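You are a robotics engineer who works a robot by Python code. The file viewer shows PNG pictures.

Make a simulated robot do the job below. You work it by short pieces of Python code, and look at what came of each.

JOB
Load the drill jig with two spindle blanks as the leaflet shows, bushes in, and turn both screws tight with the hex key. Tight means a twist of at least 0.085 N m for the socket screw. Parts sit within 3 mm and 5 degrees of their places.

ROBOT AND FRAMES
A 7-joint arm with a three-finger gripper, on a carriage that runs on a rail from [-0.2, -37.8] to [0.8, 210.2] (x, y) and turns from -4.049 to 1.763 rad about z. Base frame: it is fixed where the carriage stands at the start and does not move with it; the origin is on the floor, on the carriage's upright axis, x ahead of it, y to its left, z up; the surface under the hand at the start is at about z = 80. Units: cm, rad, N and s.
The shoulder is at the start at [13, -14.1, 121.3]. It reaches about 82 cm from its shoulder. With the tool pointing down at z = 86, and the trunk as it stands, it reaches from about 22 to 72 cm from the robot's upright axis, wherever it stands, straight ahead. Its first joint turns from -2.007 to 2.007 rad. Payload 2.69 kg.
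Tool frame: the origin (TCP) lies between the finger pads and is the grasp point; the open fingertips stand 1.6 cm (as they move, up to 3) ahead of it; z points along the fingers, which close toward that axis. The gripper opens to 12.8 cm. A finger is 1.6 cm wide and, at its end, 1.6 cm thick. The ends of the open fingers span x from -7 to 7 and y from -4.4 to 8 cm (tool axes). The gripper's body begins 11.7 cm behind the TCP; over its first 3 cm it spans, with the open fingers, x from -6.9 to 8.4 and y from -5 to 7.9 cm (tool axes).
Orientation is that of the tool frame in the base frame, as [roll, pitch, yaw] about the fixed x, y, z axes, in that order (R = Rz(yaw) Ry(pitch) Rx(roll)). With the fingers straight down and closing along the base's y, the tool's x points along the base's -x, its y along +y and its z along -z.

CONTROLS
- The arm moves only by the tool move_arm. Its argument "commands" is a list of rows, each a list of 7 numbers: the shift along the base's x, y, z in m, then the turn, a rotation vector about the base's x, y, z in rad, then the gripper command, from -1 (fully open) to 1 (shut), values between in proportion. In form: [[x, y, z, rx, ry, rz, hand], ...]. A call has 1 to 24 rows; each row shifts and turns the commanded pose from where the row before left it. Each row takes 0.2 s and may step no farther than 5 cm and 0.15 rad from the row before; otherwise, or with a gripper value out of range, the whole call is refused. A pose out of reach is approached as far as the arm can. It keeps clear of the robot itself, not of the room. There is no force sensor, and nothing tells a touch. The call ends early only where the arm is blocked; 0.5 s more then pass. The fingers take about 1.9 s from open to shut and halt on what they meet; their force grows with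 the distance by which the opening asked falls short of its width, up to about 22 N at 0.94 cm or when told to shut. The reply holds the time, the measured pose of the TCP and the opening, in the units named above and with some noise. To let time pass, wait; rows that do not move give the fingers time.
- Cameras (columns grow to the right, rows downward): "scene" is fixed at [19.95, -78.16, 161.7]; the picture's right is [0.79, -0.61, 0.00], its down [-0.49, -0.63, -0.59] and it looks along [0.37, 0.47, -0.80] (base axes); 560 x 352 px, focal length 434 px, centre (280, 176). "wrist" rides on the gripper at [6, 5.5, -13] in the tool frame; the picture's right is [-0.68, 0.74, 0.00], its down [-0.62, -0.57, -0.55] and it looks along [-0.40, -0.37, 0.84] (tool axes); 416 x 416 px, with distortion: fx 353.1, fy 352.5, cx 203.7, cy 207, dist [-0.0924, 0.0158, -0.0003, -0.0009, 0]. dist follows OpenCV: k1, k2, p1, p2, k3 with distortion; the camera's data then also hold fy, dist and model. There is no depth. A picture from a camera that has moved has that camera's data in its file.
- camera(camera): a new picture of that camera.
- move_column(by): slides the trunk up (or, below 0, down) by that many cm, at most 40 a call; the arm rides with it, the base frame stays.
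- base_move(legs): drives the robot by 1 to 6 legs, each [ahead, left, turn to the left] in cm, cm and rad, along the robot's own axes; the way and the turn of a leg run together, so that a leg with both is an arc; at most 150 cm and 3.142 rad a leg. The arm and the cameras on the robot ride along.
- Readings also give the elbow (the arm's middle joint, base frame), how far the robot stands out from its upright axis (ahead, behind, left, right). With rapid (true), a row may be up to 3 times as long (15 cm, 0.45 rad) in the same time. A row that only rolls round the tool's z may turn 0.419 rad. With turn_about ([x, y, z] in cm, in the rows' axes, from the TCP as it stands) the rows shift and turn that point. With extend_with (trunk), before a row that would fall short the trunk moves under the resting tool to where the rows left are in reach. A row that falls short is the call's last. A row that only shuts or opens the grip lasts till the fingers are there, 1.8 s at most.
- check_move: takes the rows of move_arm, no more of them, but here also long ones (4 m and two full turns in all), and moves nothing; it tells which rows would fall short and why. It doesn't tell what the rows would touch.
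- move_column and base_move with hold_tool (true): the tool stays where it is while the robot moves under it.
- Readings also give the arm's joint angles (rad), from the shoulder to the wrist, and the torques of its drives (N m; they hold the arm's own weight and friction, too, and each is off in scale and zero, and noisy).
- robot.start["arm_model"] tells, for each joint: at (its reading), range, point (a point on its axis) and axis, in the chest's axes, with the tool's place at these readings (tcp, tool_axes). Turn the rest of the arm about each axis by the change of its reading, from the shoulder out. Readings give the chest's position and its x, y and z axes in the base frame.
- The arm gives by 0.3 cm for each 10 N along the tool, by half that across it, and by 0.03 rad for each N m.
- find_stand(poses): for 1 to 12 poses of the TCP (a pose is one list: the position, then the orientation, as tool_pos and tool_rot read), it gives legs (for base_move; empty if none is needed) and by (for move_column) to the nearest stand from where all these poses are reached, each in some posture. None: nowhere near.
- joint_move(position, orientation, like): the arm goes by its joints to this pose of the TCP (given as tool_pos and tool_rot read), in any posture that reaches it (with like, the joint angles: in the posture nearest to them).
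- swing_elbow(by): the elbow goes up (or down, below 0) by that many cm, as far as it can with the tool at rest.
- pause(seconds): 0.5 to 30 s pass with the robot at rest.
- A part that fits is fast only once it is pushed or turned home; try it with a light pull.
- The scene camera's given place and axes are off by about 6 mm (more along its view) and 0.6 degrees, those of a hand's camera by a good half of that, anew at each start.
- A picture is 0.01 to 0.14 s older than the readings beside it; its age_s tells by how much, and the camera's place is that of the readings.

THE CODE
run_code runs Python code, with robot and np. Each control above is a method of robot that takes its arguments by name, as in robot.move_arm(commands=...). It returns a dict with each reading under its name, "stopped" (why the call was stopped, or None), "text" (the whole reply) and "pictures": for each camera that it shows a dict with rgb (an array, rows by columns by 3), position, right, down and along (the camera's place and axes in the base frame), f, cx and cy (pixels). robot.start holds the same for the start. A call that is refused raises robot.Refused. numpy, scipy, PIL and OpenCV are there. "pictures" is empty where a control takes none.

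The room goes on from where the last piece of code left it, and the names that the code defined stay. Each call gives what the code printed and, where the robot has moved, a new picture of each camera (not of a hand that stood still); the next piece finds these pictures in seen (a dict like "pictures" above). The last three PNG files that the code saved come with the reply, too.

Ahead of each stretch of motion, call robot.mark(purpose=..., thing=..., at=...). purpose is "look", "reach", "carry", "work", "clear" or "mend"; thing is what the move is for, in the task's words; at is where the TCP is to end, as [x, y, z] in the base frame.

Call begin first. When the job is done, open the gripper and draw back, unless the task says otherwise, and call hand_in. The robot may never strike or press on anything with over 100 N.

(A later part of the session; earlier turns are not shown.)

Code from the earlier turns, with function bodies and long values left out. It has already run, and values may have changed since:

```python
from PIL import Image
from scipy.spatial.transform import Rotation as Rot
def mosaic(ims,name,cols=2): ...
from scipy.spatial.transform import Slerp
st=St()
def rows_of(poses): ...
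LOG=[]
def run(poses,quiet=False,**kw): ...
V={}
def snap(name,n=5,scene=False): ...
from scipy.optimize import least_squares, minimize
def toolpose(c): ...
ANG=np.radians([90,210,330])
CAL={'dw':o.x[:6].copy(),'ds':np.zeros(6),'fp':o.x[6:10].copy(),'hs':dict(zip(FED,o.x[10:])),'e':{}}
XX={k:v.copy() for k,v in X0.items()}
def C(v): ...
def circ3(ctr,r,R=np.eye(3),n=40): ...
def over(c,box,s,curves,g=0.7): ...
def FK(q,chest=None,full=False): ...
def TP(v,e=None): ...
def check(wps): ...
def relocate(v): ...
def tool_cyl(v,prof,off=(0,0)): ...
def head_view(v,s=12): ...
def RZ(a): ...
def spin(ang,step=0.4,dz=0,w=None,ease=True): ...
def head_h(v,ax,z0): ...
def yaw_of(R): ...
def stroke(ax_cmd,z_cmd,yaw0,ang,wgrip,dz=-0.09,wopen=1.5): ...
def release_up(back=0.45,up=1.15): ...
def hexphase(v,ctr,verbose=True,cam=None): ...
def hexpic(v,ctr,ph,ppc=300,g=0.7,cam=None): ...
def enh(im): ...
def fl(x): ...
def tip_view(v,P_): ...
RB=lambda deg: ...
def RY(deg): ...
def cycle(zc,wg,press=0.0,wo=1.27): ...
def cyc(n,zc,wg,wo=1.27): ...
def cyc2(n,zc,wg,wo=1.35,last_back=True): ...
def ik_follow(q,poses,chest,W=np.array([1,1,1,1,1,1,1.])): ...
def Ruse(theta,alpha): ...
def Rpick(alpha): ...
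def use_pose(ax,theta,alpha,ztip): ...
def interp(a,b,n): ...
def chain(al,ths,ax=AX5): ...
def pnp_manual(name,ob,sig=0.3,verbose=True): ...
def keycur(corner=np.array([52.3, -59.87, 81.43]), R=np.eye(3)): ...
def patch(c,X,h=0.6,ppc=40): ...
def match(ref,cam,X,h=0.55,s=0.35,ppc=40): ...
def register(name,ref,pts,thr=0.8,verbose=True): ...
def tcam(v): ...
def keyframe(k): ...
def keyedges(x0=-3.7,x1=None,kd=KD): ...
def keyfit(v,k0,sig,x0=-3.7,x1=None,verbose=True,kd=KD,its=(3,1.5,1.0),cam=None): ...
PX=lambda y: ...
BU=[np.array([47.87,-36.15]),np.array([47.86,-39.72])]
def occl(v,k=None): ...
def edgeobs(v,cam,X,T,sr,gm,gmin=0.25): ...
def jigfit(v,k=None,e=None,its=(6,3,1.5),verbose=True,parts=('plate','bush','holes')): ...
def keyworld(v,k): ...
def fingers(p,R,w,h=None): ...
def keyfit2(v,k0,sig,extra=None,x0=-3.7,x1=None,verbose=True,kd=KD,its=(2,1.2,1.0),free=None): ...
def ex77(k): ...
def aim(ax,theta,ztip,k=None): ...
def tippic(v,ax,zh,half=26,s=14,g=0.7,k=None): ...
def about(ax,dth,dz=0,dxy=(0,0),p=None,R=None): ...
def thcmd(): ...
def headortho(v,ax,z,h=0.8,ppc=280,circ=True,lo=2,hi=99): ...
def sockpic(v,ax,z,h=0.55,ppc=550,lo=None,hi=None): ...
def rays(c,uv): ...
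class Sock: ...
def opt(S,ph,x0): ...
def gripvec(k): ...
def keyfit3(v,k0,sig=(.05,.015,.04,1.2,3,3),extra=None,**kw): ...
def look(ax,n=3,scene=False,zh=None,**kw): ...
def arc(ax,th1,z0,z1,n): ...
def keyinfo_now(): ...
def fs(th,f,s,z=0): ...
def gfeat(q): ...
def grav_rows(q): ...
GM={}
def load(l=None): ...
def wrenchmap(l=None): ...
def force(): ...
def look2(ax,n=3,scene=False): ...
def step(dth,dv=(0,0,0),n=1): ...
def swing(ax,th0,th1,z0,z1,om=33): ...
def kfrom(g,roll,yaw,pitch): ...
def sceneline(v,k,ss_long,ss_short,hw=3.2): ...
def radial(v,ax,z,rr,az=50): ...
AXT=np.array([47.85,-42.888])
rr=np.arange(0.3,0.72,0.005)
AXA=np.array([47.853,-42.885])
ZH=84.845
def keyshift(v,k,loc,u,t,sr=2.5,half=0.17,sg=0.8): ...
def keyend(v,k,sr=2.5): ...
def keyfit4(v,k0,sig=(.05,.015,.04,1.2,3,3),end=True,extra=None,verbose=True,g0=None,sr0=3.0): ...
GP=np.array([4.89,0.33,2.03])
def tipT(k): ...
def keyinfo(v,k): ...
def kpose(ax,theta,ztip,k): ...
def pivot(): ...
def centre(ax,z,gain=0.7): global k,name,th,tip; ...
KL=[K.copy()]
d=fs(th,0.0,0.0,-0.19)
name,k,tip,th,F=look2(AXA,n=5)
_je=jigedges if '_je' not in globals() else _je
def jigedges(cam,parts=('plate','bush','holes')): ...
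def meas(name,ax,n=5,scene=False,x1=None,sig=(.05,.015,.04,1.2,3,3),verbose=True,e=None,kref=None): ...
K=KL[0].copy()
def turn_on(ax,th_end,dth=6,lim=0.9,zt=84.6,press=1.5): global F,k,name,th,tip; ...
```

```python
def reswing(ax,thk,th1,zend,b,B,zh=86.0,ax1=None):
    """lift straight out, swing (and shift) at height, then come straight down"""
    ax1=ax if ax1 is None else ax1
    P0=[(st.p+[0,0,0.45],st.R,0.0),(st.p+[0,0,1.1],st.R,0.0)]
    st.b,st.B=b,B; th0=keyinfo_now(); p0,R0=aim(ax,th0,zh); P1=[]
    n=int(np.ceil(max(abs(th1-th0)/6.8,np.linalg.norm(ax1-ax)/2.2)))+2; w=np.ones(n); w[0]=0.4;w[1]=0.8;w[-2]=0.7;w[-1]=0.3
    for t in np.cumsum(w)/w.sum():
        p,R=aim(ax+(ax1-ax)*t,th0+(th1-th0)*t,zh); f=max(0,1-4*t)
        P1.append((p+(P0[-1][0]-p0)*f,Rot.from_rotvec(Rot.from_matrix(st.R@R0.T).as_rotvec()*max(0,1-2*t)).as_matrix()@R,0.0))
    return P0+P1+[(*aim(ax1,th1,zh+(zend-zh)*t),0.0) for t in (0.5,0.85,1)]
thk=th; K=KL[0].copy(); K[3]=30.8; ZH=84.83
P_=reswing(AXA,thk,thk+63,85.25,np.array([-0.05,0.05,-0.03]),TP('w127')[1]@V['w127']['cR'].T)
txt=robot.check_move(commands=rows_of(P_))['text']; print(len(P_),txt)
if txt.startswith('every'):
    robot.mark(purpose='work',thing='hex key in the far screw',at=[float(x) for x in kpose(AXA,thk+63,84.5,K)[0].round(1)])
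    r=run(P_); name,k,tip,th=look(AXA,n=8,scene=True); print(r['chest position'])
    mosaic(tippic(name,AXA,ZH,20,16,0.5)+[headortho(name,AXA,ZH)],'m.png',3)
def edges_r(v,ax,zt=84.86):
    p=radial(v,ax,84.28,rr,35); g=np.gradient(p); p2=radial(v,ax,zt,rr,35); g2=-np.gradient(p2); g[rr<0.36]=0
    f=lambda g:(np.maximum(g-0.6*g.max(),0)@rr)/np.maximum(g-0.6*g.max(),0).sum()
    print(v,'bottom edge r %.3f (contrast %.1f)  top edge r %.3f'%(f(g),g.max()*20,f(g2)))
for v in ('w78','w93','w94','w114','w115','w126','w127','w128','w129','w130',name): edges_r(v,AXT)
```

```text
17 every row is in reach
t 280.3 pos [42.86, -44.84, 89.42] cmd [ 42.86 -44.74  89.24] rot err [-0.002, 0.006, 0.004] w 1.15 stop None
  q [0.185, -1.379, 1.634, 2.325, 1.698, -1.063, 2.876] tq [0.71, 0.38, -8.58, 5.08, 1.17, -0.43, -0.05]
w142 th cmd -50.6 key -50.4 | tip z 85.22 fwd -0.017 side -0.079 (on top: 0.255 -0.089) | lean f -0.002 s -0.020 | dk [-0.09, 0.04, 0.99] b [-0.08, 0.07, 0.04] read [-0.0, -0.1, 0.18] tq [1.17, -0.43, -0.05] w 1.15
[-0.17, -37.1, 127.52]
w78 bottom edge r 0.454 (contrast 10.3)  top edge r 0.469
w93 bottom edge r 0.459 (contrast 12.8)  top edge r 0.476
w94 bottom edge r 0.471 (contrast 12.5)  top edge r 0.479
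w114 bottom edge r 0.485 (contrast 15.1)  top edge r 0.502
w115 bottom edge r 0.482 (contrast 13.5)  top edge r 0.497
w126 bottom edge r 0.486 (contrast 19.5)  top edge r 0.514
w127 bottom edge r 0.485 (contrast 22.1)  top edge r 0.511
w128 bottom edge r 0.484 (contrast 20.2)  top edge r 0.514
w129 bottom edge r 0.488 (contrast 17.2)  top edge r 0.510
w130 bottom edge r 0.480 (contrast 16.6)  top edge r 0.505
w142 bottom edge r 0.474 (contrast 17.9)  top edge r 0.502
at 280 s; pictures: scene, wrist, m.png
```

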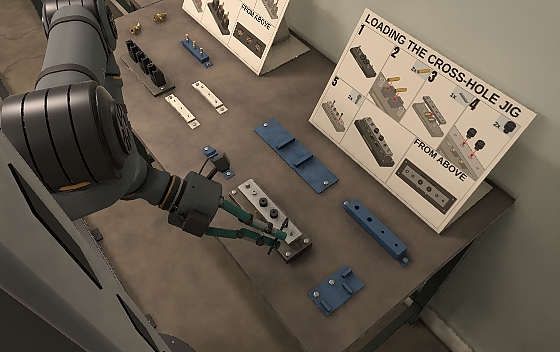

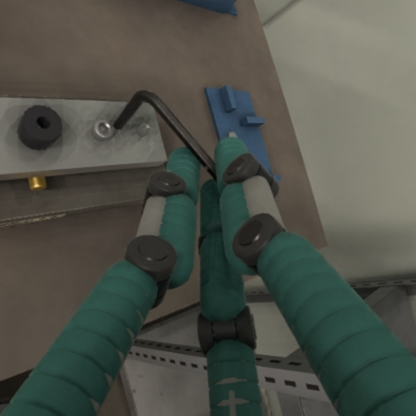

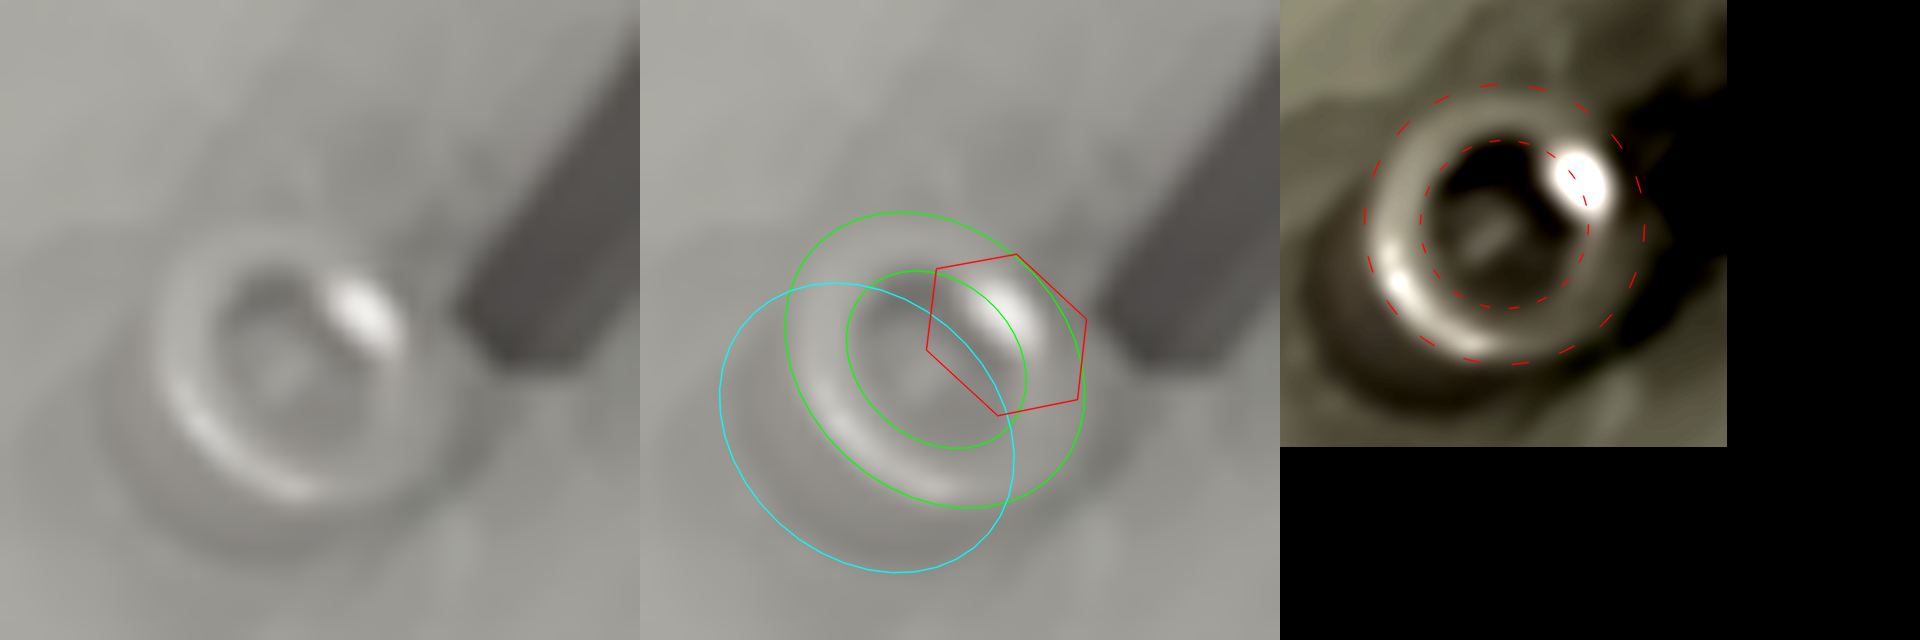

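```python
LT={round(l['time_s'],1):l for l in LOG if 'joint angles' in l}
rows=[]
for i in range(86,143):
    v='w%d'%i; c=V[v]; l=[l for l in LOG if 'tool_pos' in l and np.allclose(l['tool_pos'],c['tp'])][-1]; c['log']=l
    Rw=c['cR']@keyframe(c['k'])[1]; t=(np.degrees(np.arctan2(Rw[1,0],Rw[0,0]))-90+180)%360-180
    print(v,'%.0f'%t,np.round(l['joint angles'][:4],2).tolist(),l['joint torques'][:4],load(l).round(2).tolist(),(c['tp']-c['cp']).round(2).tolist(),Rot.from_matrix(c['tR']@c['cR'].T).as_rotvec().round(3).tolist())
S=Sock(name,AXA,ZH); o=opt(S,41,[0.0,0.0,0.26,0.07,0.175,0.16]) ; x=o.x
print('%.2f'%o.fun,'ph %.1f dx %.3f dy %.3f a %.3f ch %.3f dep %.3f sg %.2f'%(x[0]*100,x[1],x[2],x[3],x[4],x[5]*2,x[6]*4+.05))
print('   ',[(ph,round(float(S.fit(ph,x[1],x[2],a=x[3],ch=abs(x[4]),dep=x[5]*2,sg=abs(x[6])*4+.05,cone=True)),2)) for ph in range(0,60,6)])
mosaic([sockpic(name,AXA,ZH),sockpic('w82',AXA,84.9)],'m.png',2)
```

```text
w86 -4 [1.5, -2.05, 1.42, 2.38] [0.05, -0.08, -11.31, 1.83] [-0.04, -0.01, -0.01] [-0.18, -0.06, 0.13] [-0.003, 0.002, 0.003]
w87 -4 [1.5, -2.05, 1.43, 2.37] [-1.09, -0.68, -11.11, 1.75] [-0.88, -0.43, -0.02] [-0.02, -0.1, 0.05] [-0.005, 0.004, -0.002]
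w88 -10 [1.44, -2.14, 1.42, 2.34] [-0.1, -0.65, -11.27, 1.78] [-1.42, -0.69, 0.01] [-0.14, -0.02, 0.24] [-0.006, 0.0, -0.001]
w89 -16 [1.37, -2.19, 1.4, 2.3] [-0.2, -0.76, -10.98, 1.64] [-1.05, -0.26, -0.05] [-0.09, -0.08, -0.03] [-0.001, -0.003, -0.002]
w90 -22 [1.29, -2.21, 1.38, 2.25] [-0.34, -1.84, -11.32, 1.31] [-1.61, -0.33, -0.07] [-0.14, -0.09, 0.07] [-0.006, -0.002, -0.01]
w91 -28 [1.16, -2.17, 1.33, 2.25] [0.19, -0.9, -10.82, 1.98] [-0.27, -0.2, -0.02] [0.04, -0.16, 0.03] [-0.003, -0.0, -0.003]
w92 -34 [1.02, -2.09, 1.34, 2.21] [0.4, -0.56, -10.91, 2.6] [-0.0, 0.13, -0.02] [-0.05, 0.04, 0.13] [-0.004, -0.002, 0.003]
w93 -40 [0.95, -2.04, 1.32, 2.16] [-0.14, -1.2, -11.85, 1.07] [-0.64, 0.08, -0.06] [-0.02, -0.1, -0.0] [0.003, 0.004, 0.004]
w94 -46 [0.86, -1.96, 1.32, 2.09] [0.06, -0.84, -11.56, 1.72] [-0.21, 0.1, -0.03] [-0.11, -0.03, -0.02] [-0.001, 0.003, -0.002]
w95 -52 [0.78, -1.87, 1.31, 2.03] [0.24, -1.27, -12.06, 0.66] [-0.83, -0.03, 0.05] [0.04, -0.09, 0.14] [-0.005, 0.004, -0.005]
w96 -58 [0.72, -1.78, 1.31, 1.97] [0.51, -1.29, -11.95, 0.53] [-0.72, -0.07, 0.06] [0.05, -0.02, 0.17] [-0.002, 0.004, -0.003]
w97 -64 [0.66, -1.69, 1.32, 1.9] [0.33, -0.44, -12.21, 1.19] [0.09, 0.16, -0.02] [-0.13, -0.06, 0.07] [-0.001, -0.003, 0.001]
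w98 -70 [0.6, -1.59, 1.31, 1.84] [0.11, -1.04, -12.54, 0.66] [-0.21, 0.37, -0.03] [-0.13, -0.08, 0.16] [0.002, 0.006, -0.003]
w99 -77 [0.54, -1.48, 1.32, 1.76] [-0.06, -0.1, -12.42, 0.34] [-0.04, -0.03, -0.03] [-0.13, 0.07, 0.22] [0.003, 0.001, 0.003]
w100 -84 [0.45, -1.32, 1.37, 1.66] [0.77, -0.81, -12.88, 0.91] [0.37, 0.22, -0.07] [-0.06, 0.0, 0.36] [0.001, 0.004, 0.002]
w101 -91 [0.3, -1.1, 1.41, 1.62] [0.84, -0.14, -12.6, 0.87] [0.21, -0.21, -0.03] [-0.21, -0.13, 0.22] [0.0, 0.002, 0.008]
w102 -98 [0.11, -0.79, 1.44, 1.59] [0.81, -0.22, -12.93, 0.06] [-0.41, 0.0, 0.02] [-0.17, -0.09, 0.16] [0.005, 0.005, 0.003]
w103 -105 [-0.1, -0.45, 1.44, 1.56] [0.97, -0.74, -13.62, -0.12] [-0.52, 0.19, -0.0] [-0.23, 0.04, 0.13] [-0.004, 0.001, -0.001]
w104 -112 [-0.37, -0.01, 1.46, 1.48] [1.14, -0.38, -13.54, -0.54] [-0.47, 0.31, 0.02] [-0.2, 0.01, 0.15] [0.008, -0.003, 0.003]
w105 11 [1.31, -1.46, 1.48, 2.54] [-0.08, 0.39, -10.89, 2.65] [-0.11, -0.03, -0.05] [-0.09, -0.09, 0.22] [-0.007, 0.004, -0.003]
w106 11 [1.34, -1.5, 1.53, 2.44] [0.12, 0.5, -10.48, 1.99] [0.0, -0.01, -0.05] [-0.02, -0.12, 0.15] [-0.004, 0.002, 0.005]
w107 11 [1.37, -1.52, 1.53, 2.41] [0.02, 0.01, -11.16, 2.73] [0.09, 0.13, 0.04] [0.03, -0.01, 0.24] [-0.003, 0.002, 0.002]
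w108 5 [1.42, -1.78, 1.55, 2.36] [0.03, -0.3, -10.65, 2.04] [0.27, 0.17, -0.02] [0.13, -0.17, 0.04] [-0.004, 0.005, 0.007]
w109 -2 [1.4, -1.96, 1.57, 2.29] [0.47, -0.01, -10.1, 2.43] [-0.4, 0.13, -0.07] [-0.01, -0.12, 0.06] [-0.006, 0.002, 0.003]
w110 -9 [1.32, -2.07, 1.55, 2.27] [0.24, 0.02, -10.25, 2.89] [-0.47, -0.08, 0.01] [-0.0, -0.29, 0.13] [-0.003, 0.006, -0.001]
w111 -16 [1.22, -2.12, 1.53, 2.23] [-0.01, -1.6, -11.24, 1.89] [-1.53, -0.66, -0.01] [-0.0, -0.15, 0.01] [-0.011, 0.001, -0.007]
w112 -23 [1.14, -2.12, 1.5, 2.18] [0.38, -0.14, -11.1, 2.6] [0.12, -0.29, 0.05] [0.16, -0.3, 0.04] [-0.0, 0.006, 0.002]
w113 -30 [1.06, -2.1, 1.48, 2.12] [0.01, -0.54, -11.5, 2.13] [-0.36, 0.09, -0.1] [0.09, -0.3, 0.12] [-0.002, 0.002, 0.007]
w114 -37 [0.96, -2.03, 1.46, 2.05] [0.21, -1.33, -11.78, 1.1] [-0.89, -0.49, 0.09] [0.11, -0.26, 0.23] [-0.013, 0.007, -0.004]
w115 -44 [0.87, -1.96, 1.45, 1.98] [0.26, -0.56, -12.39, 1.9] [-0.07, -0.45, 0.13] [0.1, -0.14, 0.23] [-0.003, 0.004, -0.0]
w116 -51 [0.79, -1.86, 1.44, 1.91] [-0.02, -0.89, -12.04, 0.98] [-0.49, -0.08, 0.08] [0.01, -0.27, 0.2] [-0.002, 0.002, -0.002]
w117 -58 [0.71, -1.75, 1.44, 1.83] [-0.49, -1.04, -12.74, 0.71] [-0.75, 0.04, 0.04] [-0.03, -0.23, 0.09] [-0.006, 0.002, 0.002]
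w118 -65 [0.63, -1.63, 1.45, 1.76] [-0.2, -1.14, -12.95, 0.21] [-1.08, -0.08, 0.07] [0.01, -0.12, 0.04] [-0.01, 0.009, -0.005]
w119 -72 [0.56, -1.52, 1.45, 1.68] [0.31, -1.36, -13.33, -0.04] [-0.86, -0.01, 0.09] [0.07, -0.2, 0.2] [-0.006, 0.011, -0.001]
w120 -79 [0.51, -1.41, 1.46, 1.61] [0.21, -0.98, -13.0, 0.18] [-0.2, -0.1, 0.03] [0.04, -0.19, 0.18] [0.008, 0.006, 0.005]
w121 -86 [0.42, -1.25, 1.46, 1.57] [0.8, -0.47, -12.82, 0.86] [0.15, -0.05, 0.03] [-0.11, -0.3, 0.17] [0.005, 0.005, 0.007]
w122 -93 [0.23, -0.97, 1.46, 1.56] [1.07, -0.63, -13.77, -0.12] [-0.57, 0.02, 0.05] [-0.07, -0.17, 0.18] [-0.002, 0.004, 0.0]
w123 -100 [0.02, -0.63, 1.46, 1.56] [0.82, -0.19, -13.09, -0.1] [-0.42, 0.07, 0.02] [-0.09, -0.06, 0.18] [0.001, 0.005, 0.0]
w124 -107 [-0.21, -0.27, 1.47, 1.52] [0.2, -0.99, -13.46, -0.29] [0.05, 0.41, -0.0] [-0.27, -0.18, 0.14] [0.001, -0.001, 0.008]
w125 6 [1.22, -1.23, 1.71, 2.31] [0.81, -0.56, -10.43, 2.14] [0.04, -0.18, 0.07] [-0.08, -0.14, -0.02] [-0.005, 0.002, 0.005]
w126 -44 [1.0, -2.11, 1.5, 2.12] [0.83, -0.31, -10.85, 2.95] [-0.04, -0.18, 0.03] [0.04, 0.04, -0.05] [-0.001, 0.003, 0.006]
w127 -43 [1.0, -2.12, 1.51, 2.11] [0.35, -0.1, -10.93, 2.88] [-0.05, -0.09, 0.02] [0.18, -0.17, 0.05] [-0.001, 0.003, 0.006]
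w128 -43 [0.99, -2.12, 1.52, 2.1] [0.25, 0.03, -10.56, 2.52] [-0.13, -0.02, -0.05] [0.06, -0.23, 0.27] [-0.002, -0.0, 0.005]
w129 -43 [0.99, -2.11, 1.52, 2.1] [0.38, 0.3, -10.79, 2.83] [-0.22, 0.13, -0.1] [0.12, -0.12, 0.06] [-0.002, -0.0, 0.005]
w130 -49 [0.91, -2.05, 1.5, 2.03] [1.05, -0.01, -10.76, 2.44] [-0.26, 0.02, 0.02] [0.07, -0.25, 0.17] [-0.002, -0.0, 0.001]
w131 -54 [0.84, -1.98, 1.49, 1.98] [0.16, 0.26, -10.83, 1.89] [0.03, -0.01, -0.03] [0.08, -0.23, 0.17] [-0.002, 0.004, 0.008]
w132 -60 [0.76, -1.88, 1.48, 1.91] [0.51, -0.66, -11.85, 1.57] [0.27, 0.19, 0.1] [-0.01, -0.31, 0.18] [-0.009, 0.006, 0.001]
w133 -66 [0.7, -1.79, 1.48, 1.85] [0.16, -0.97, -12.22, 1.74] [0.18, 0.06, 0.08] [0.01, -0.21, 0.19] [-0.002, 0.003, 0.002]
w134 -72 [0.63, -1.69, 1.48, 1.78] [-0.57, -0.26, -12.98, 0.2] [-0.36, -0.22, 0.01] [-0.07, -0.18, 0.15] [-0.001, 0.006, -0.002]
w135 -78 [0.57, -1.59, 1.48, 1.72] [-0.25, -1.2, -12.97, 0.05] [-0.31, 0.46, 0.08] [-0.05, -0.16, 0.15] [-0.0, 0.007, 0.002]
w136 -83 [0.5, -1.47, 1.49, 1.65] [-0.39, -1.88, -13.28, -0.37] [-0.54, 0.59, 0.05] [0.03, -0.16, 0.35] [-0.003, 0.013, -0.004]
w137 -90 [0.44, -1.36, 1.5, 1.57] [-0.37, -1.16, -13.75, -0.38] [-0.2, 0.69, 0.05] [0.01, -0.25, 0.23] [-0.008, 0.006, -0.001]
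w138 -96 [0.36, -1.22, 1.5, 1.54] [-0.38, -1.3, -14.35, -0.53] [-0.36, 0.12, 0.14] [-0.03, -0.17, 0.21] [-0.002, 0.011, -0.002]
w139 -102 [0.21, -0.99, 1.48, 1.56] [-0.47, -1.41, -14.1, -0.9] [-0.27, 0.73, 0.09] [-0.15, -0.24, 0.18] [-0.005, 0.008, 0.001]
w140 -107 [0.05, -0.72, 1.5, 1.52] [-0.22, -1.15, -14.39, -1.18] [-0.6, 0.34, 0.11] [-0.01, -0.2, 0.22] [0.001, 0.014, -0.002]
w141 -113 [-0.12, -0.44, 1.5, 1.5] [-0.3, -1.01, -13.56, -1.09] [-0.57, 0.26, 0.08] [0.0, -0.34, 0.27] [0.003, 0.006, -0.003]
w142 -51 [0.18, -1.38, 1.63, 2.33] [0.71, 0.38, -8.58, 5.08] [0.01, 0.01, -0.07] [-0.0, -0.1, 0.18] [-0.002, 0.006, 0.004]
4.20 ph 39.6 dx 0.007 dy -0.029 a 0.270 ch 0.069 dep 0.355 sg 0.85
    [(0, 5.72), (6, 6.1), (12, 6.22), (18, 5.98), (24, 5.22), (30, 4.63), (36, 4.27), (42, 4.42), (48, 4.68), (54, 5.18)]
at 280 s; pictures: m.png
```

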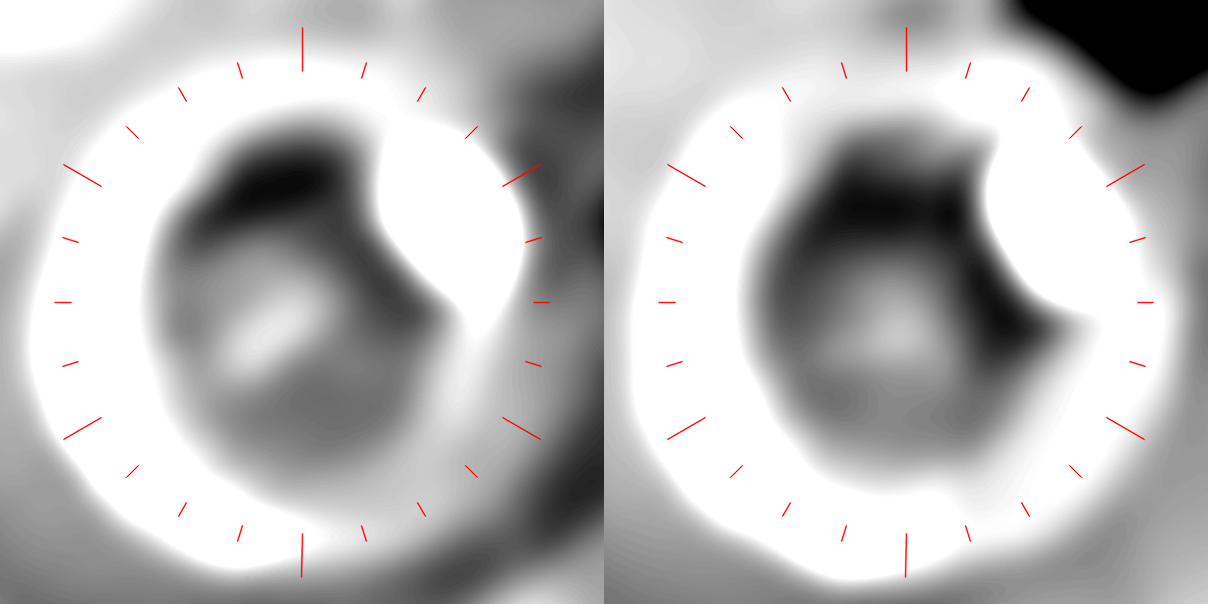

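```python
def Jw(l,k):
    P_,Q,Ts=FK(np.array(l['joint angles']),None,True); tip=P_+Q@tipT(k); Rw=Q@keyframe(k)[1]; th=np.degrees(np.arctan2(Rw[1,0],Rw[0,0]))-90
    return -np.array([[a@np.cross((tip-pt)/100,f) for f in (fs(th,1,0),fs(th,0,1),fs(th,0,0,1))]+[a[2],a@fs(th,1,0),a@fs(th,0,1)] for pt,a in Ts]),(th+180)%360-180
# gravity model for joints 3 and 4 from unloaded readings
def grav34(q):
    P_,Q,Ts=FK(q,None,True); g=np.array([0,0,-1.]); S_,E_,W_=Ts[2][0],Ts[3][0],Ts[5][0]; out={}
    for j in (2,3):
        a=Ts[j][1]; m=lambda d:a@np.cross(d/30,g)
        out[j]=[1,m(W_-E_),m(Ts[4][1]*30),m(Q[:,2]*30)]+([m(E_-S_),m(np.cross(a,E_-S_))] if j==2 else [])
    return out
busy={id(V['w%d'%i]['log']) for i in list(range(87,105))+list(range(107,125))+list(range(129,142))}
L=[l for l in LOG if 'joint angles' in l and id(l) not in busy and l['time_s'] not in (223.9,224.5)]
for j in (2,3):
    A=np.array([grav34(np.array(l['joint angles']))[j] for l in L]); y=np.array([l['joint torques'][j] for l in L])
    o=least_squares(lambda x:np.r_[A@x-y,0.01*x],np.zeros(A.shape[1]),loss='soft_l1',f_scale=0.4); GM[j]=o.x; print(j,o.x.round(2),'mad',np.median(np.abs(A@o.x-y)).round(2),(A@o.x-y)[-12:].round(1))
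t12=np.array([l['joint torques'][:2] for l in L]); OFF=np.median(t12,0); print(OFF,1.48*np.median(np.abs(t12-OFF),0))
def load7(l):
    q=np.array(l['joint angles']); g=grav34(q); t=l['joint torques']
    return np.r_[t[0]-OFF[0],t[1]-OFF[1],t[2]-g[2]@GM[2],t[3]-g[3]@GM[3],load(l)]
SG=np.array([.35,.35,.5,.4,.09,.1,.033])
def wrench(items,moments=0.015):
    A=np.vstack([Jw(l,k)[0]/SG[:,None] for l,k in items]+[np.diag([.01,.01,.01,.1,1/moments,1/moments])]); b=np.r_[np.concatenate([load7(l)/SG for l,k in items]),np.zeros(6)]
    x=np.linalg.lstsq(A,b,rcond=None)[0]; return x[:4],np.sqrt(np.diag(np.linalg.inv(A.T@A)))[:4]
for a,b in ((88,93),(93,99),(99,105),(108,113),(113,119),(119,125),(126,129),(130,133),(133,136),(136,139),(139,142)):
    x,s=wrench([(V['w%d'%i]['log'],V['w%d'%i]['k']) for i in range(a,b)]); print(a,b-1,'Ffwd %.1f Fside %.1f Fup %.1f T %.3f'%tuple(x),'+-',s.round(2))
```

```text
2 [  0.19  -4.9   -1.52  -1.74 -13.51  -0.02] mad 0.26 [-0.1 -0.2 -0.1 -0.1  0.1  0.3 -0.3  0.3  0.2  0.3 -0.   0.1]
3 [ 0.76 -7.83  0.53 -2.32] mad 0.28 [ 0.2 -0.1 -0.1 -0.   0.  -0.2  0.3  0.3 -0.1 -0.   0.3 -0.1]
[ 0.58 -0.02] [0.46 0.46]
88 92 Ffwd 0.4 Fside -2.4 Fup 1.8 T -0.024 +- [0.63 0.17 0.48 0.04]
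93 98 Ffwd 1.2 Fside -1.4 Fup 0.7 T 0.021 +- [0.35 0.18 0.31 0.03]
99 104 Ffwd 0.2 Fside -0.6 Fup 0.5 T -0.003 +- [0.25 0.17 0.26 0.03]
108 112 Ffwd 0.6 Fside -1.1 Fup 1.0 T 0.025 +- [0.63 0.15 0.52 0.04]
113 118 Ffwd 0.9 Fside -2.2 Fup -0.1 T 0.005 +- [0.38 0.17 0.33 0.03]
119 124 Ffwd 0.7 Fside -1.3 Fup 0.1 T 0.042 +- [0.25 0.17 0.26 0.03]
126 128 Ffwd 0.1 Fside -0.3 Fup -0.1 T -0.030 +- [0.74 0.34 0.57 0.04]
130 132 Ffwd 0.6 Fside -0.1 Fup 0.1 T 0.089 +- [0.57 0.31 0.49 0.04]
133 135 Ffwd 2.6 Fside -0.4 Fup -1.0 T 0.126 +- [0.43 0.28 0.41 0.04]
136 138 Ffwd 3.4 Fside -1.4 Fup 0.2 T 0.238 +- [0.36 0.26 0.37 0.04]
139 141 Ffwd 3.5 Fside -1.9 Fup 0.3 T 0.250 +- [0.34 0.24 0.35 0.04]
at 280 s; pictures: none, as the robot has not moved
```

```python
for i in range(129,142):
    x,s=wrench([(V['w%d'%i]['log'],V['w%d'%i]['k'])]); print(i,'F %.1f T %.2f'%(x[0],x[3]),end=' | ')
print()
for yaw in (11,14,17):
    k=keyfit4(name,kfrom(GP,30.8,yaw,yaw*0.55),(.1,.02,.1,1.5,5,5),sr0=4)
k=keyfit4(name,k,(.1,.02,.1,1.5,5,5),sr0=2)
ex,out=sceneline(name,k,[-9,-8.6,-8.2,-7.8,-1.2,-1.5,-1.9],[1.8,2.3,2.8]); print(ex(k).round(1)*0.2)
cs=C(name+'s'); cw,Rw=keyworld(name,k)
axis=[cw+np.array([[-9.2,0,0],[-0.9,0,0],[-0.26,0.26,0],[0,0.9,0],[0,3.29,0]])@Rw.T]
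mosaic([over(tcam(name),(85,80,225,190),6,keycur(*keyframe(k))[:4],g=0.55),over(cs,(255,208,305,262),13,axis+fingers(*TP(name),1.16)[::2],g=0.7)],'m.png',2)
print(keyinfo(name,k)[:2])
```

```text
129 F -0.4 T -0.08 | 130 F -1.6 T 0.05 | 131 F -0.0 T -0.03 | 132 F 2.5 T 0.23 | 133 F 2.8 T 0.13 | 134 F 2.0 T -0.02 | 135 F 3.0 T 0.26 | 136 F 3.5 T 0.22 | 137 F 3.4 T 0.28 | 138 F 3.5 T 0.23 | 139 F 4.1 T 0.35 | 140 F 3.5 T 0.25 | 141 F 2.9 T 0.16 | 
w142 k [4.79, 0.37, 3.29, 29.48, 13.35, 6.96] grip [4.96, 0.33, 2.0] tip [4.399, -2.494, 4.858] res [-0.1, -0.1, 0.1, 0.1, 0.1, 0.0, -0.0, 0.0, -0.1, 0.0, 0.0, -0.0]
w142 k [4.79, 0.37, 3.31, 29.36, 13.53, 7.09] grip [4.97, 0.33, 2.0] tip [4.391, -2.503, 4.866] res [-0.2, -0.1, 0.0, 0.1, 0.1, 0.0, -0.0, 0.0, -0.0, 0.0, 0.0, -0.0]
w142 k [4.58, 0.38, 3.23, 31.54, 13.19, 7.26] grip [4.75, 0.33, 2.0] tip [4.172, -2.423, 4.9] res [-0.1, 0.1, 0.1, 0.1, 0.0, -0.1, 0.1, 0.2, -0.1, -0.1, 0.0]
w142 k [4.6, 0.39, 3.19, 30.91, 12.73, 6.72] grip [4.75, 0.33, 2.01] tip [4.219, -2.432, 4.831] res [-0.1, 0.0, 0.1, 0.1, 0.0, -0.1, 0.0, 0.0, 0.1, -0.0, -0.0, -0.0]
[ 0.88  1.02  0.92  1.08 -0.96 -0.56 -0.54 -1.18 -0.84 -0.42]
(array([ 47.91, -43.83,  84.9 ]), np.float64(-60.354556771094934))
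at 280 s; pictures: m.png
```

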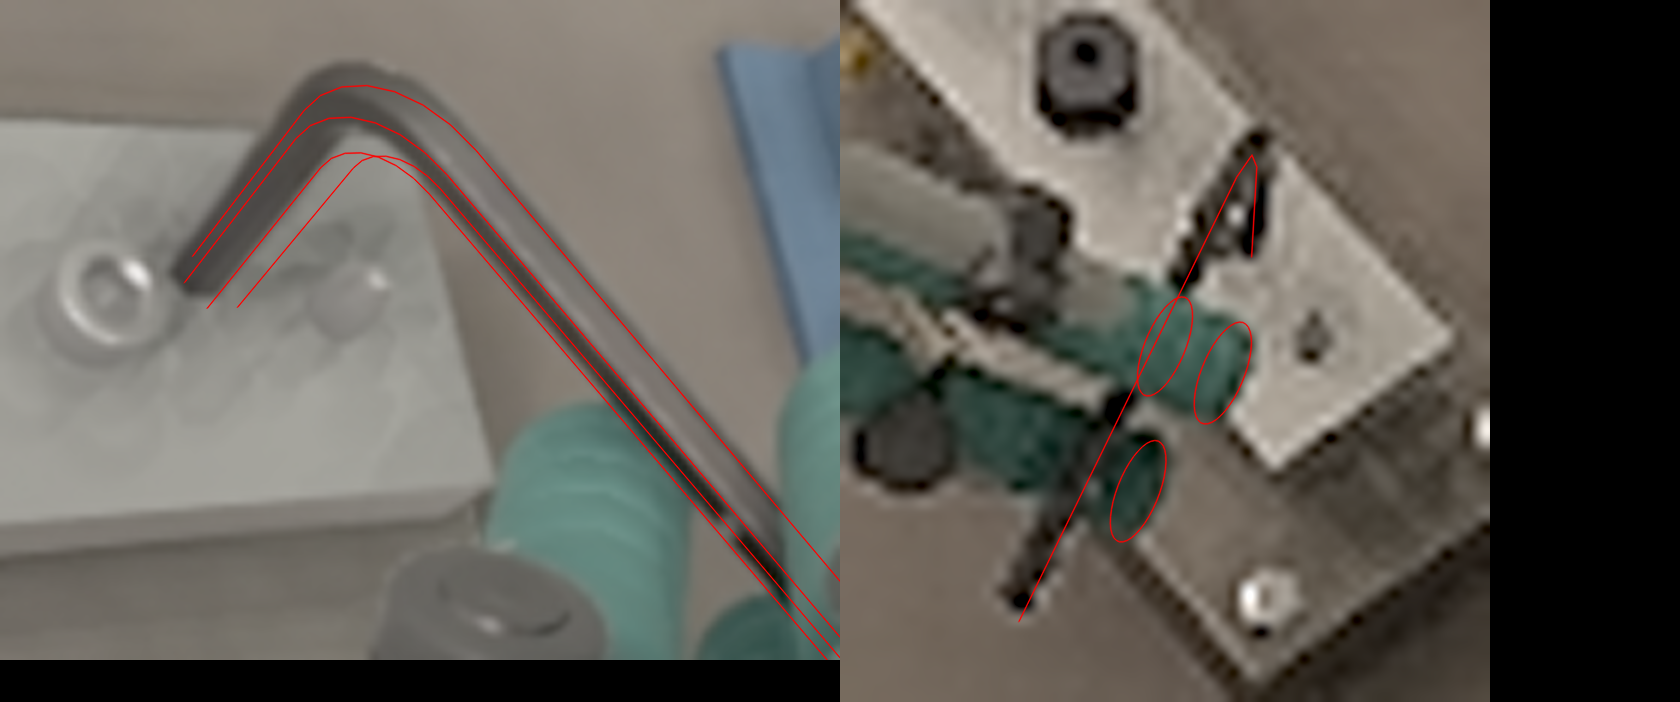

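```python
GP=np.array([4.95,0.33,2.02])
k=keyfit4(name,kfrom(GP,30.3,13.5,7.1),(.06,.02,.08,1.5,5,5),sr0=2)
ex,out=sceneline(name,k,[-9,-8.6,-8.2,-7.8,-1.5,-1.9],[1.8,2.3,2.8]); print(ex(k).round(1)*0.2)
k=keyfit4(name,k,(.06,.02,.08,1.5,5,5),sr0=2,extra=lambda kk:ex(kk)*0.6); print(ex(k).round(1)*0.2)
cw,Rw=keyworld(name,k); V[name]['k']=k; K=k.copy()
axis=[cw+np.array([[-9.2,0,0],[-0.9,0,0],[-0.26,0.26,0],[0,0.9,0],[0,3.29,0]])@Rw.T]
mosaic([over(tcam(name),(85,80,225,190),6,keycur(*keyframe(k))[:4],g=0.55),over(cs,(255,208,305,262),13,axis+fingers(*TP(name),1.16)[::2],g=0.7)],'m.png',2)
print(keyinfo(name,k)[:2],load7(st.last).round(2))
AXB=np.array([47.88,-32.92])
def clearance(p,R):
    pts=[]
    for a in ANG:
        e=np.array([np.cos(a),np.sin(a),0])
        for zz,rc,rf in [(2.8,1.38,.8),(1.5,1.38,.8),(0,1.45,.85),(-0.8,1.6,1.15),(-2.5,1.8,1.0),(-4.5,2.1,1.3),(-7,2.7,1.1),(-11.7,3.5,1.2)]: pts.append(circ3(e*rc+[0,0,zz],rf,n=24))
    pts.append(circ3([0,0,-11.7],5,n=40)); P=np.vstack(pts)@R.T+p; best=9
    for c_,r_,z_ in [(BU[0],.86,85.45),(BU[1],.86,85.45),(np.array([47.89,-30.43]),.5,85.17)]:
        dr=np.maximum(0,np.linalg.norm(P[:,:2]-c_,axis=1)-r_); best=min(best,np.hypot(dr,np.maximum(0,P[:,2]-z_)).min())
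    return best,P[:,2].min()
for t in range(10,-125,-15): print(t,np.round(clearance(*kpose(AXB,t,84.5,K)),2),end=' | ')
print()
for ths in (range(-50,-135,-6),range(-50,20,6)): print(list(ths),check([kpose(AXB,t,84.6,K) for t in ths])[:150])
```

```text
w142 k [4.79, 0.37, 3.31, 29.33, 13.52, 7.03] grip [4.97, 0.33, 2.0] tip [4.394, -2.5, 4.864] res [-0.2, -0.1, 0.0, 0.0, 0.1, -0.0, -0.0, -0.0, -0.0, 0.0, 0.0, -0.0]
[ 0.68  0.64  0.7   0.76 -0.8  -0.38 -1.38 -1.14 -0.46]
w142 k [4.8, 0.4, 3.27, 29.14, 14.13, 7.04] grip [4.99, 0.33, 1.91] tip [4.398, -2.481, 4.815] res [0.0, 0.1, 0.1, 0.1, 0.0, -0.1, -0.0, 0.0, -0.1, 0.0, 0.0, 0.0]
[ 0.02  0.02  0.1   0.18 -1.02 -0.64 -1.24 -1.   -0.3 ]
(array([ 48.02, -43.68,  84.87]), np.float64(-61.54786284840765)) [ 0.13  0.4  -0.08  0.05  0.01  0.01 -0.07]
10 [ 0.39 85.55] | -5 [ 0.1  85.55] | -20 [ 0.82 85.55] | -35 [ 1.57 85.55] | -50 [ 2.23 85.55] | -65 [ 2.83 85.55] | -80 [ 3.4  85.55] | -95 [ 3.17 85.55] | -110 [ 2.64 85.55] | 
[-50, -56, -62, -68, -74, -80, -86, -92, -98, -104, -110, -116, -122, -128, -134] would fall short: row 14, 15 (row 14: joint 5 at its end (1 is at the shoulder); short by 0.8 cm and 0.14 rad; another posture of the arm reaches the 
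[-50, -44, -38, -32, -26, -20, -14, -8, -2, 4, 10, 16] every row is in reach
at 280 s; pictures: scene, wrist, m.png
```

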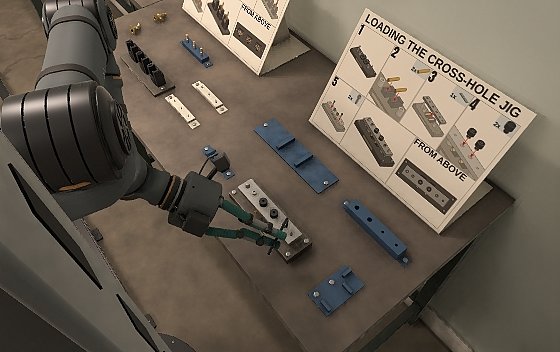

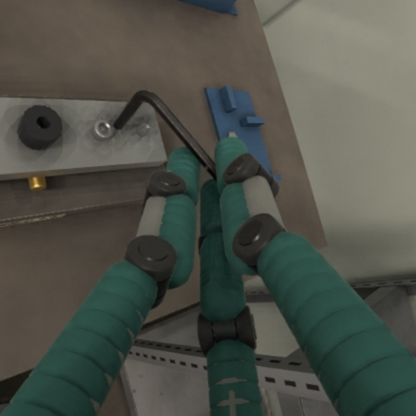

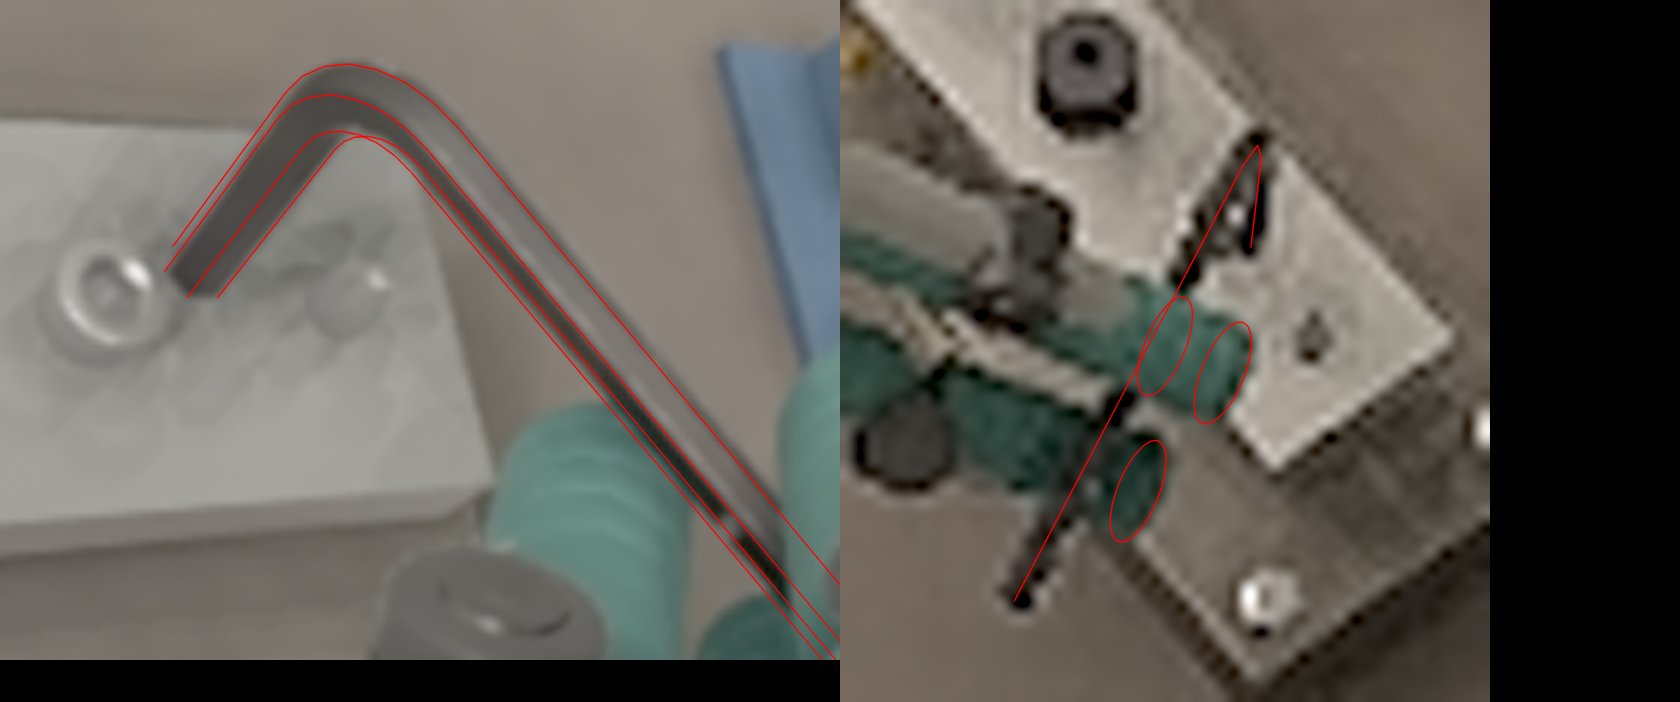

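```python
ims=[]
for v in ('w71',):
    S=Sock(v,AXB,84.9,H=13)
    print(v,[(ph,round(float(minimize(lambda x:S.fit(ph,x[0],x[1],a=0.265,ch=0.065,dep=0.35,sg=0.8,cone=True),[0,0],method='Nelder-Mead',options=dict(initial_simplex=[[0,0],[.02,0],[0,.02]],xatol=4e-3,fatol=.02,maxfev=25)).fun),2)) for ph in range(0,60,6)])
    ims.append(sockpic(v,AXB,84.9))
ims+=[sockpic(v,AXB,84.9) for v in ('w70','w124','w141')]
mosaic(ims,'m.png',2)
```

```text
w71 [(0, 9.56), (6, 10.11), (12, 10.22), (18, 9.98), (24, 9.19), (30, 8.62), (36, 8.04), (42, 7.62), (48, 7.79), (54, 8.46)]
at 280 s; pictures: m.png
```

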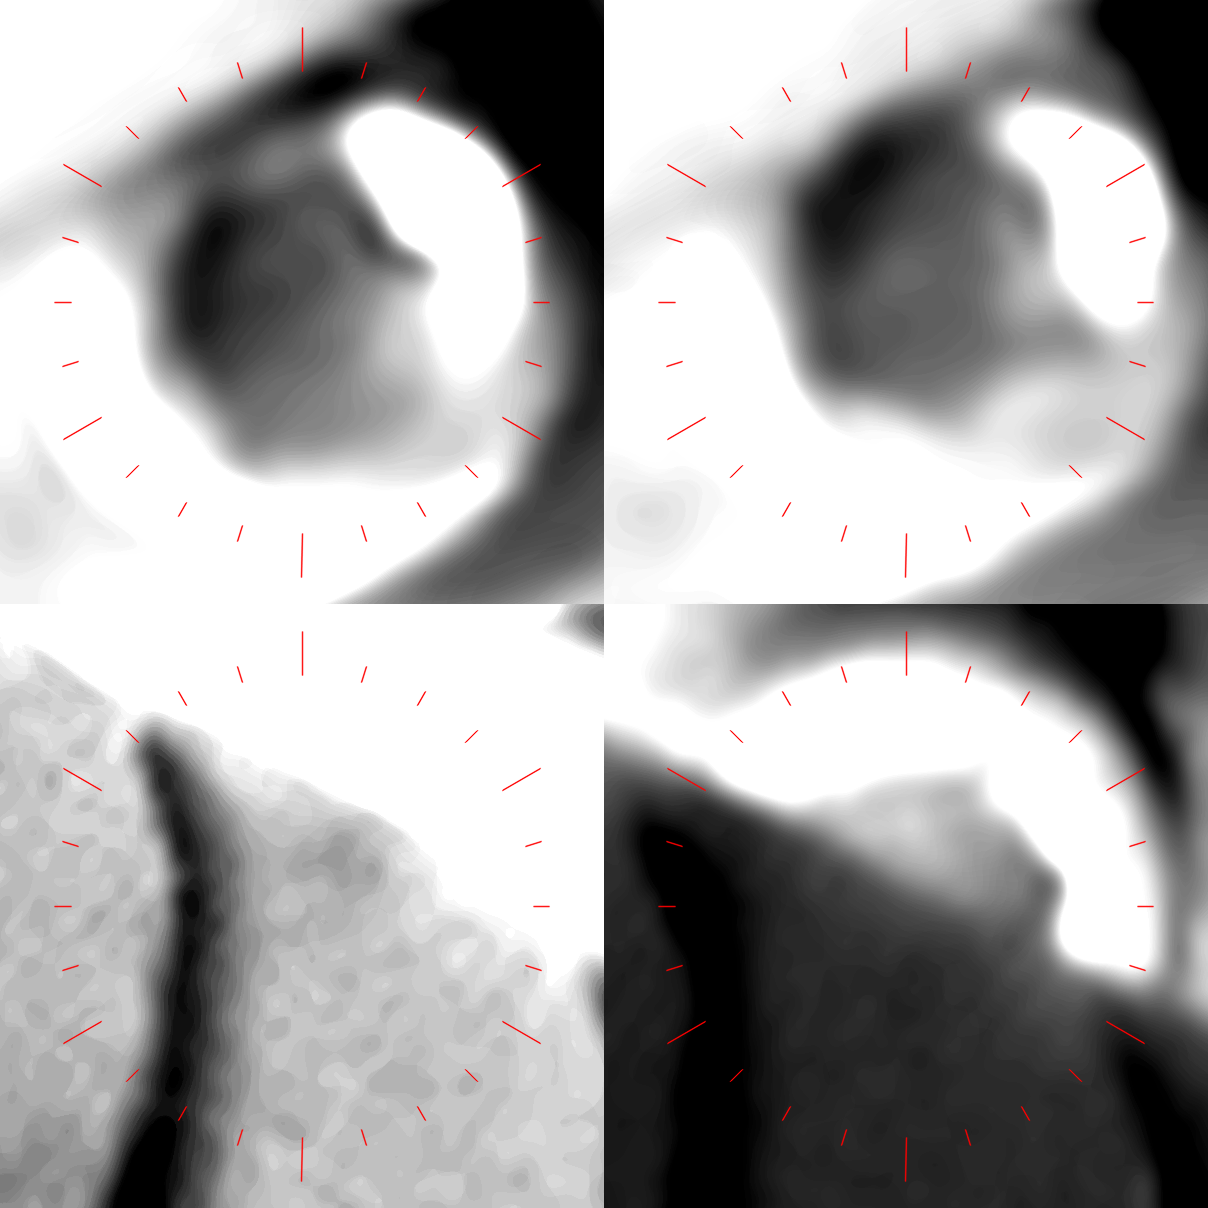

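```python
robot.mark(purpose='carry',thing='hex key to the near screw',at=[float(x) for x in kpose(AXB,-47,86.0,K)[0].round(1)])
p1,R1=aim(AXB,-47,86.9); p2,_=aim(AXB,-47,86.0); pa,Ra=aim(np.array([47.95,-42.4]),-60,86.9)
P_=[(st.p+[0,-0.03,0.5],st.R,0.0),(st.p+[0,-0.03,1.4],st.R,0.0)]
Pm=[(pa+(p1-pa)*t,Slerp([0,1],Rot.from_matrix([Ra,R1]))(t).as_matrix(),0.0) for t in (0,0.22,0.47,0.72,0.9)]
P_+=Pm+[(p1-[0,0,0.3],R1,0.0),(p2+[0,0,0.15],R1,0.0),(p2,R1,0.0)]
rw=np.array(rows_of(P_)); print(np.linalg.norm(rw[:,3:6],axis=1).round(3))
if np.linalg.norm(rw[2,3:6])>0.14:
    sl=Slerp([0,1],Rot.from_matrix([st.R,R1])); P_[2:7]=[(P_[2+i][0],sl(t).as_matrix(),0.0) for i,t in enumerate((0.15,0.35,0.58,0.8,0.95))]
txt=robot.check_move(commands=rows_of(P_))['text']; print(txt,[round(float((p+R@tipT(K))[2]),1) for p,R,_ in P_])
if txt.startswith('every'):
    ZH=84.92; r=run(P_); name,k,tip,th=look(AXB,n=16,scene=True); print(r['chest position'])
    jigfit(name,k,CAL['e'][name],its=(1.5,))
    mosaic(tippic(name,AXB,ZH,20,16,0.5)+[sockpic(name,AXB,ZH)],'m.png',3)
```

```text
[0.   0.   0.11 0.05 0.06 0.06 0.04 0.02 0.   0.  ]
every row is in reach [85.4, 86.3, 86.9, 86.9, 86.9, 86.9, 86.9, 86.6, 86.1, 86.0]
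t 282.5 pos [42.82, -35.51, 89.95] cmd [ 42.77 -35.5   89.78] rot err [-0.004, 0.002, 0.006] w 1.15 stop None
  q [-0.012, -1.592, 1.66, 2.304, 1.796, -1.009, 2.948] tq [0.97, 0.05, -8.11, 5.52, 1.08, -0.46, 0.03]
w143 th cmd -47.2 key -45.9 | tip z 85.98 fwd 0.101 side -0.099 (on top: 0.916 0.109) | lean f 0.003 s 0.002 | dk [0.14, -0.77, -0.17] b [-0.09, -0.08, 0.06] read [0.05, -0.01, 0.17] tq [1.08, -0.46, 0.03] w 1.15
[-0.2, -37.12, 127.52]
w143 at [ 42.68 -35.58  89.83] e [-0.103, 0.034, -0.295, 0.005, -0.001, 0.004] {'BH1': (12, 0.11, 0.16), 'BH2': (12, 0.16, 0.07), 'BH3': (12, 0.1, 0.09), 'BH4': (12, -0.0, 0.16), 'bush0': (3, 1.01, 0.05), 'x+1': (18, -0.03, 0.16), 'x-1': (19, -0.03, 0.16), 'y0': (15, 0.08, 0.22)}
at 283 s; pictures: scene, wrist, m.png
```

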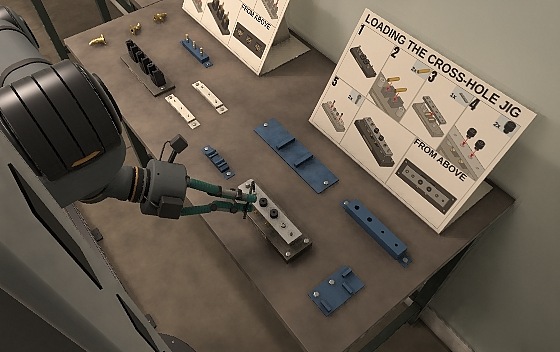

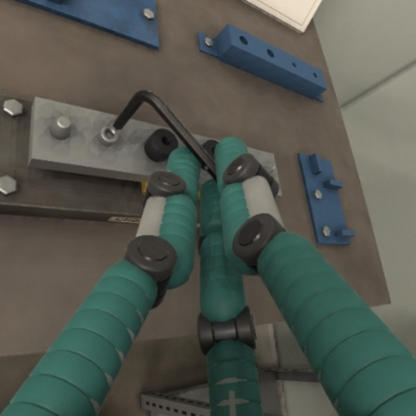

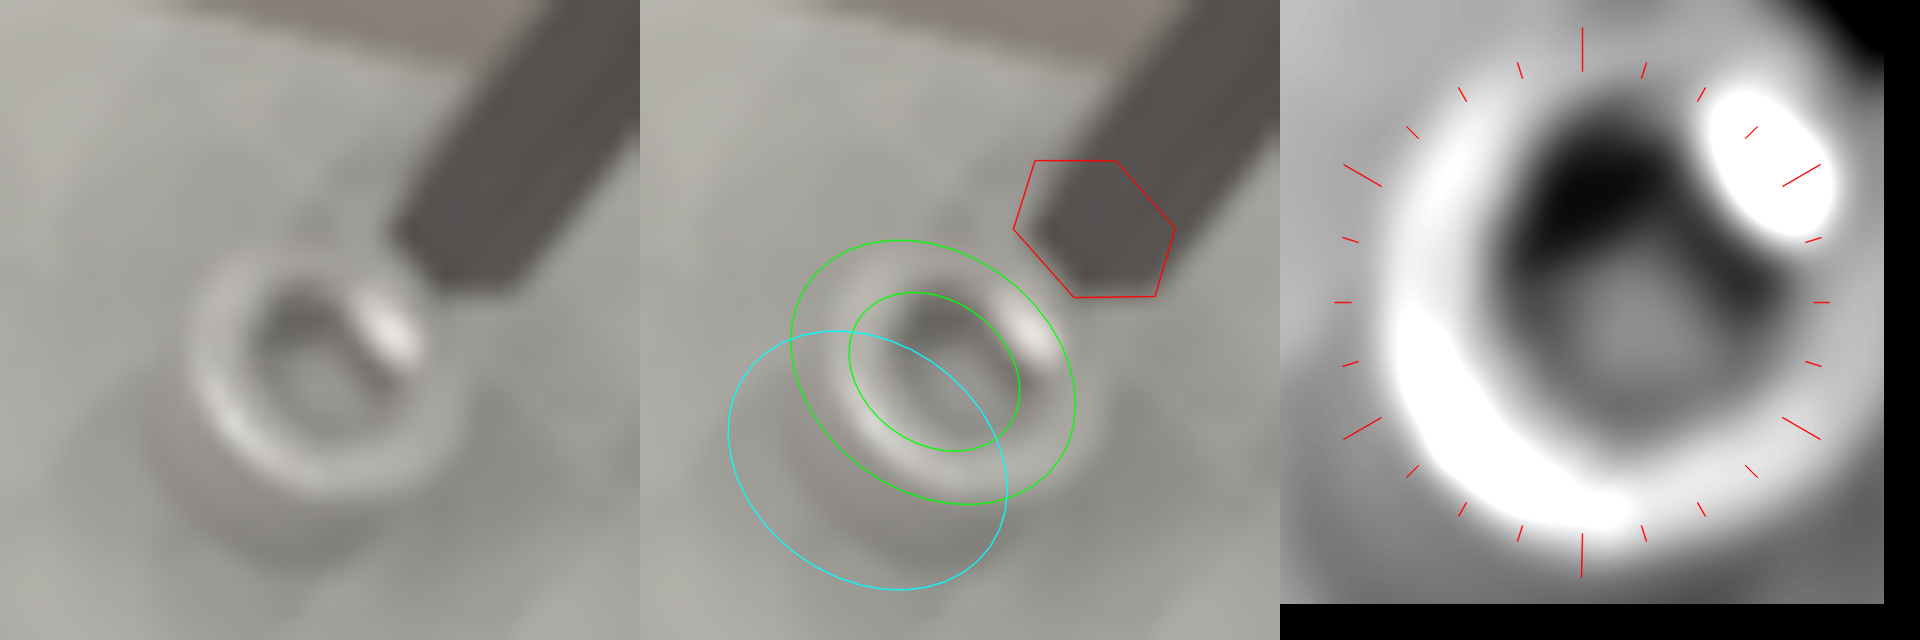

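```python
c=C(name); X,T,G=jigedges(c)
cur=[X[G==g] for g in np.unique(G) if g not in('y1','bush1')]+[circ3(np.r_[AXB,ZH],0.5),circ3(np.r_[BU[0],84.28],0.86),circ3(XX['J1'],0.5),circ3(XX['J2'],0.5),circ3(XX['pin1'],0.32),circ3(np.r_[XX['pin1'][:2],84.28],0.5),circ3(XX['PR2'],0.5)]+[x for x in keycur(*keyworld(name,k))[:4]]
Image.fromarray(over(c,(0,70,200,210),7,cur,g=0.7)).save('o.png')
```

```text
at 283 s; pictures: o.png
```

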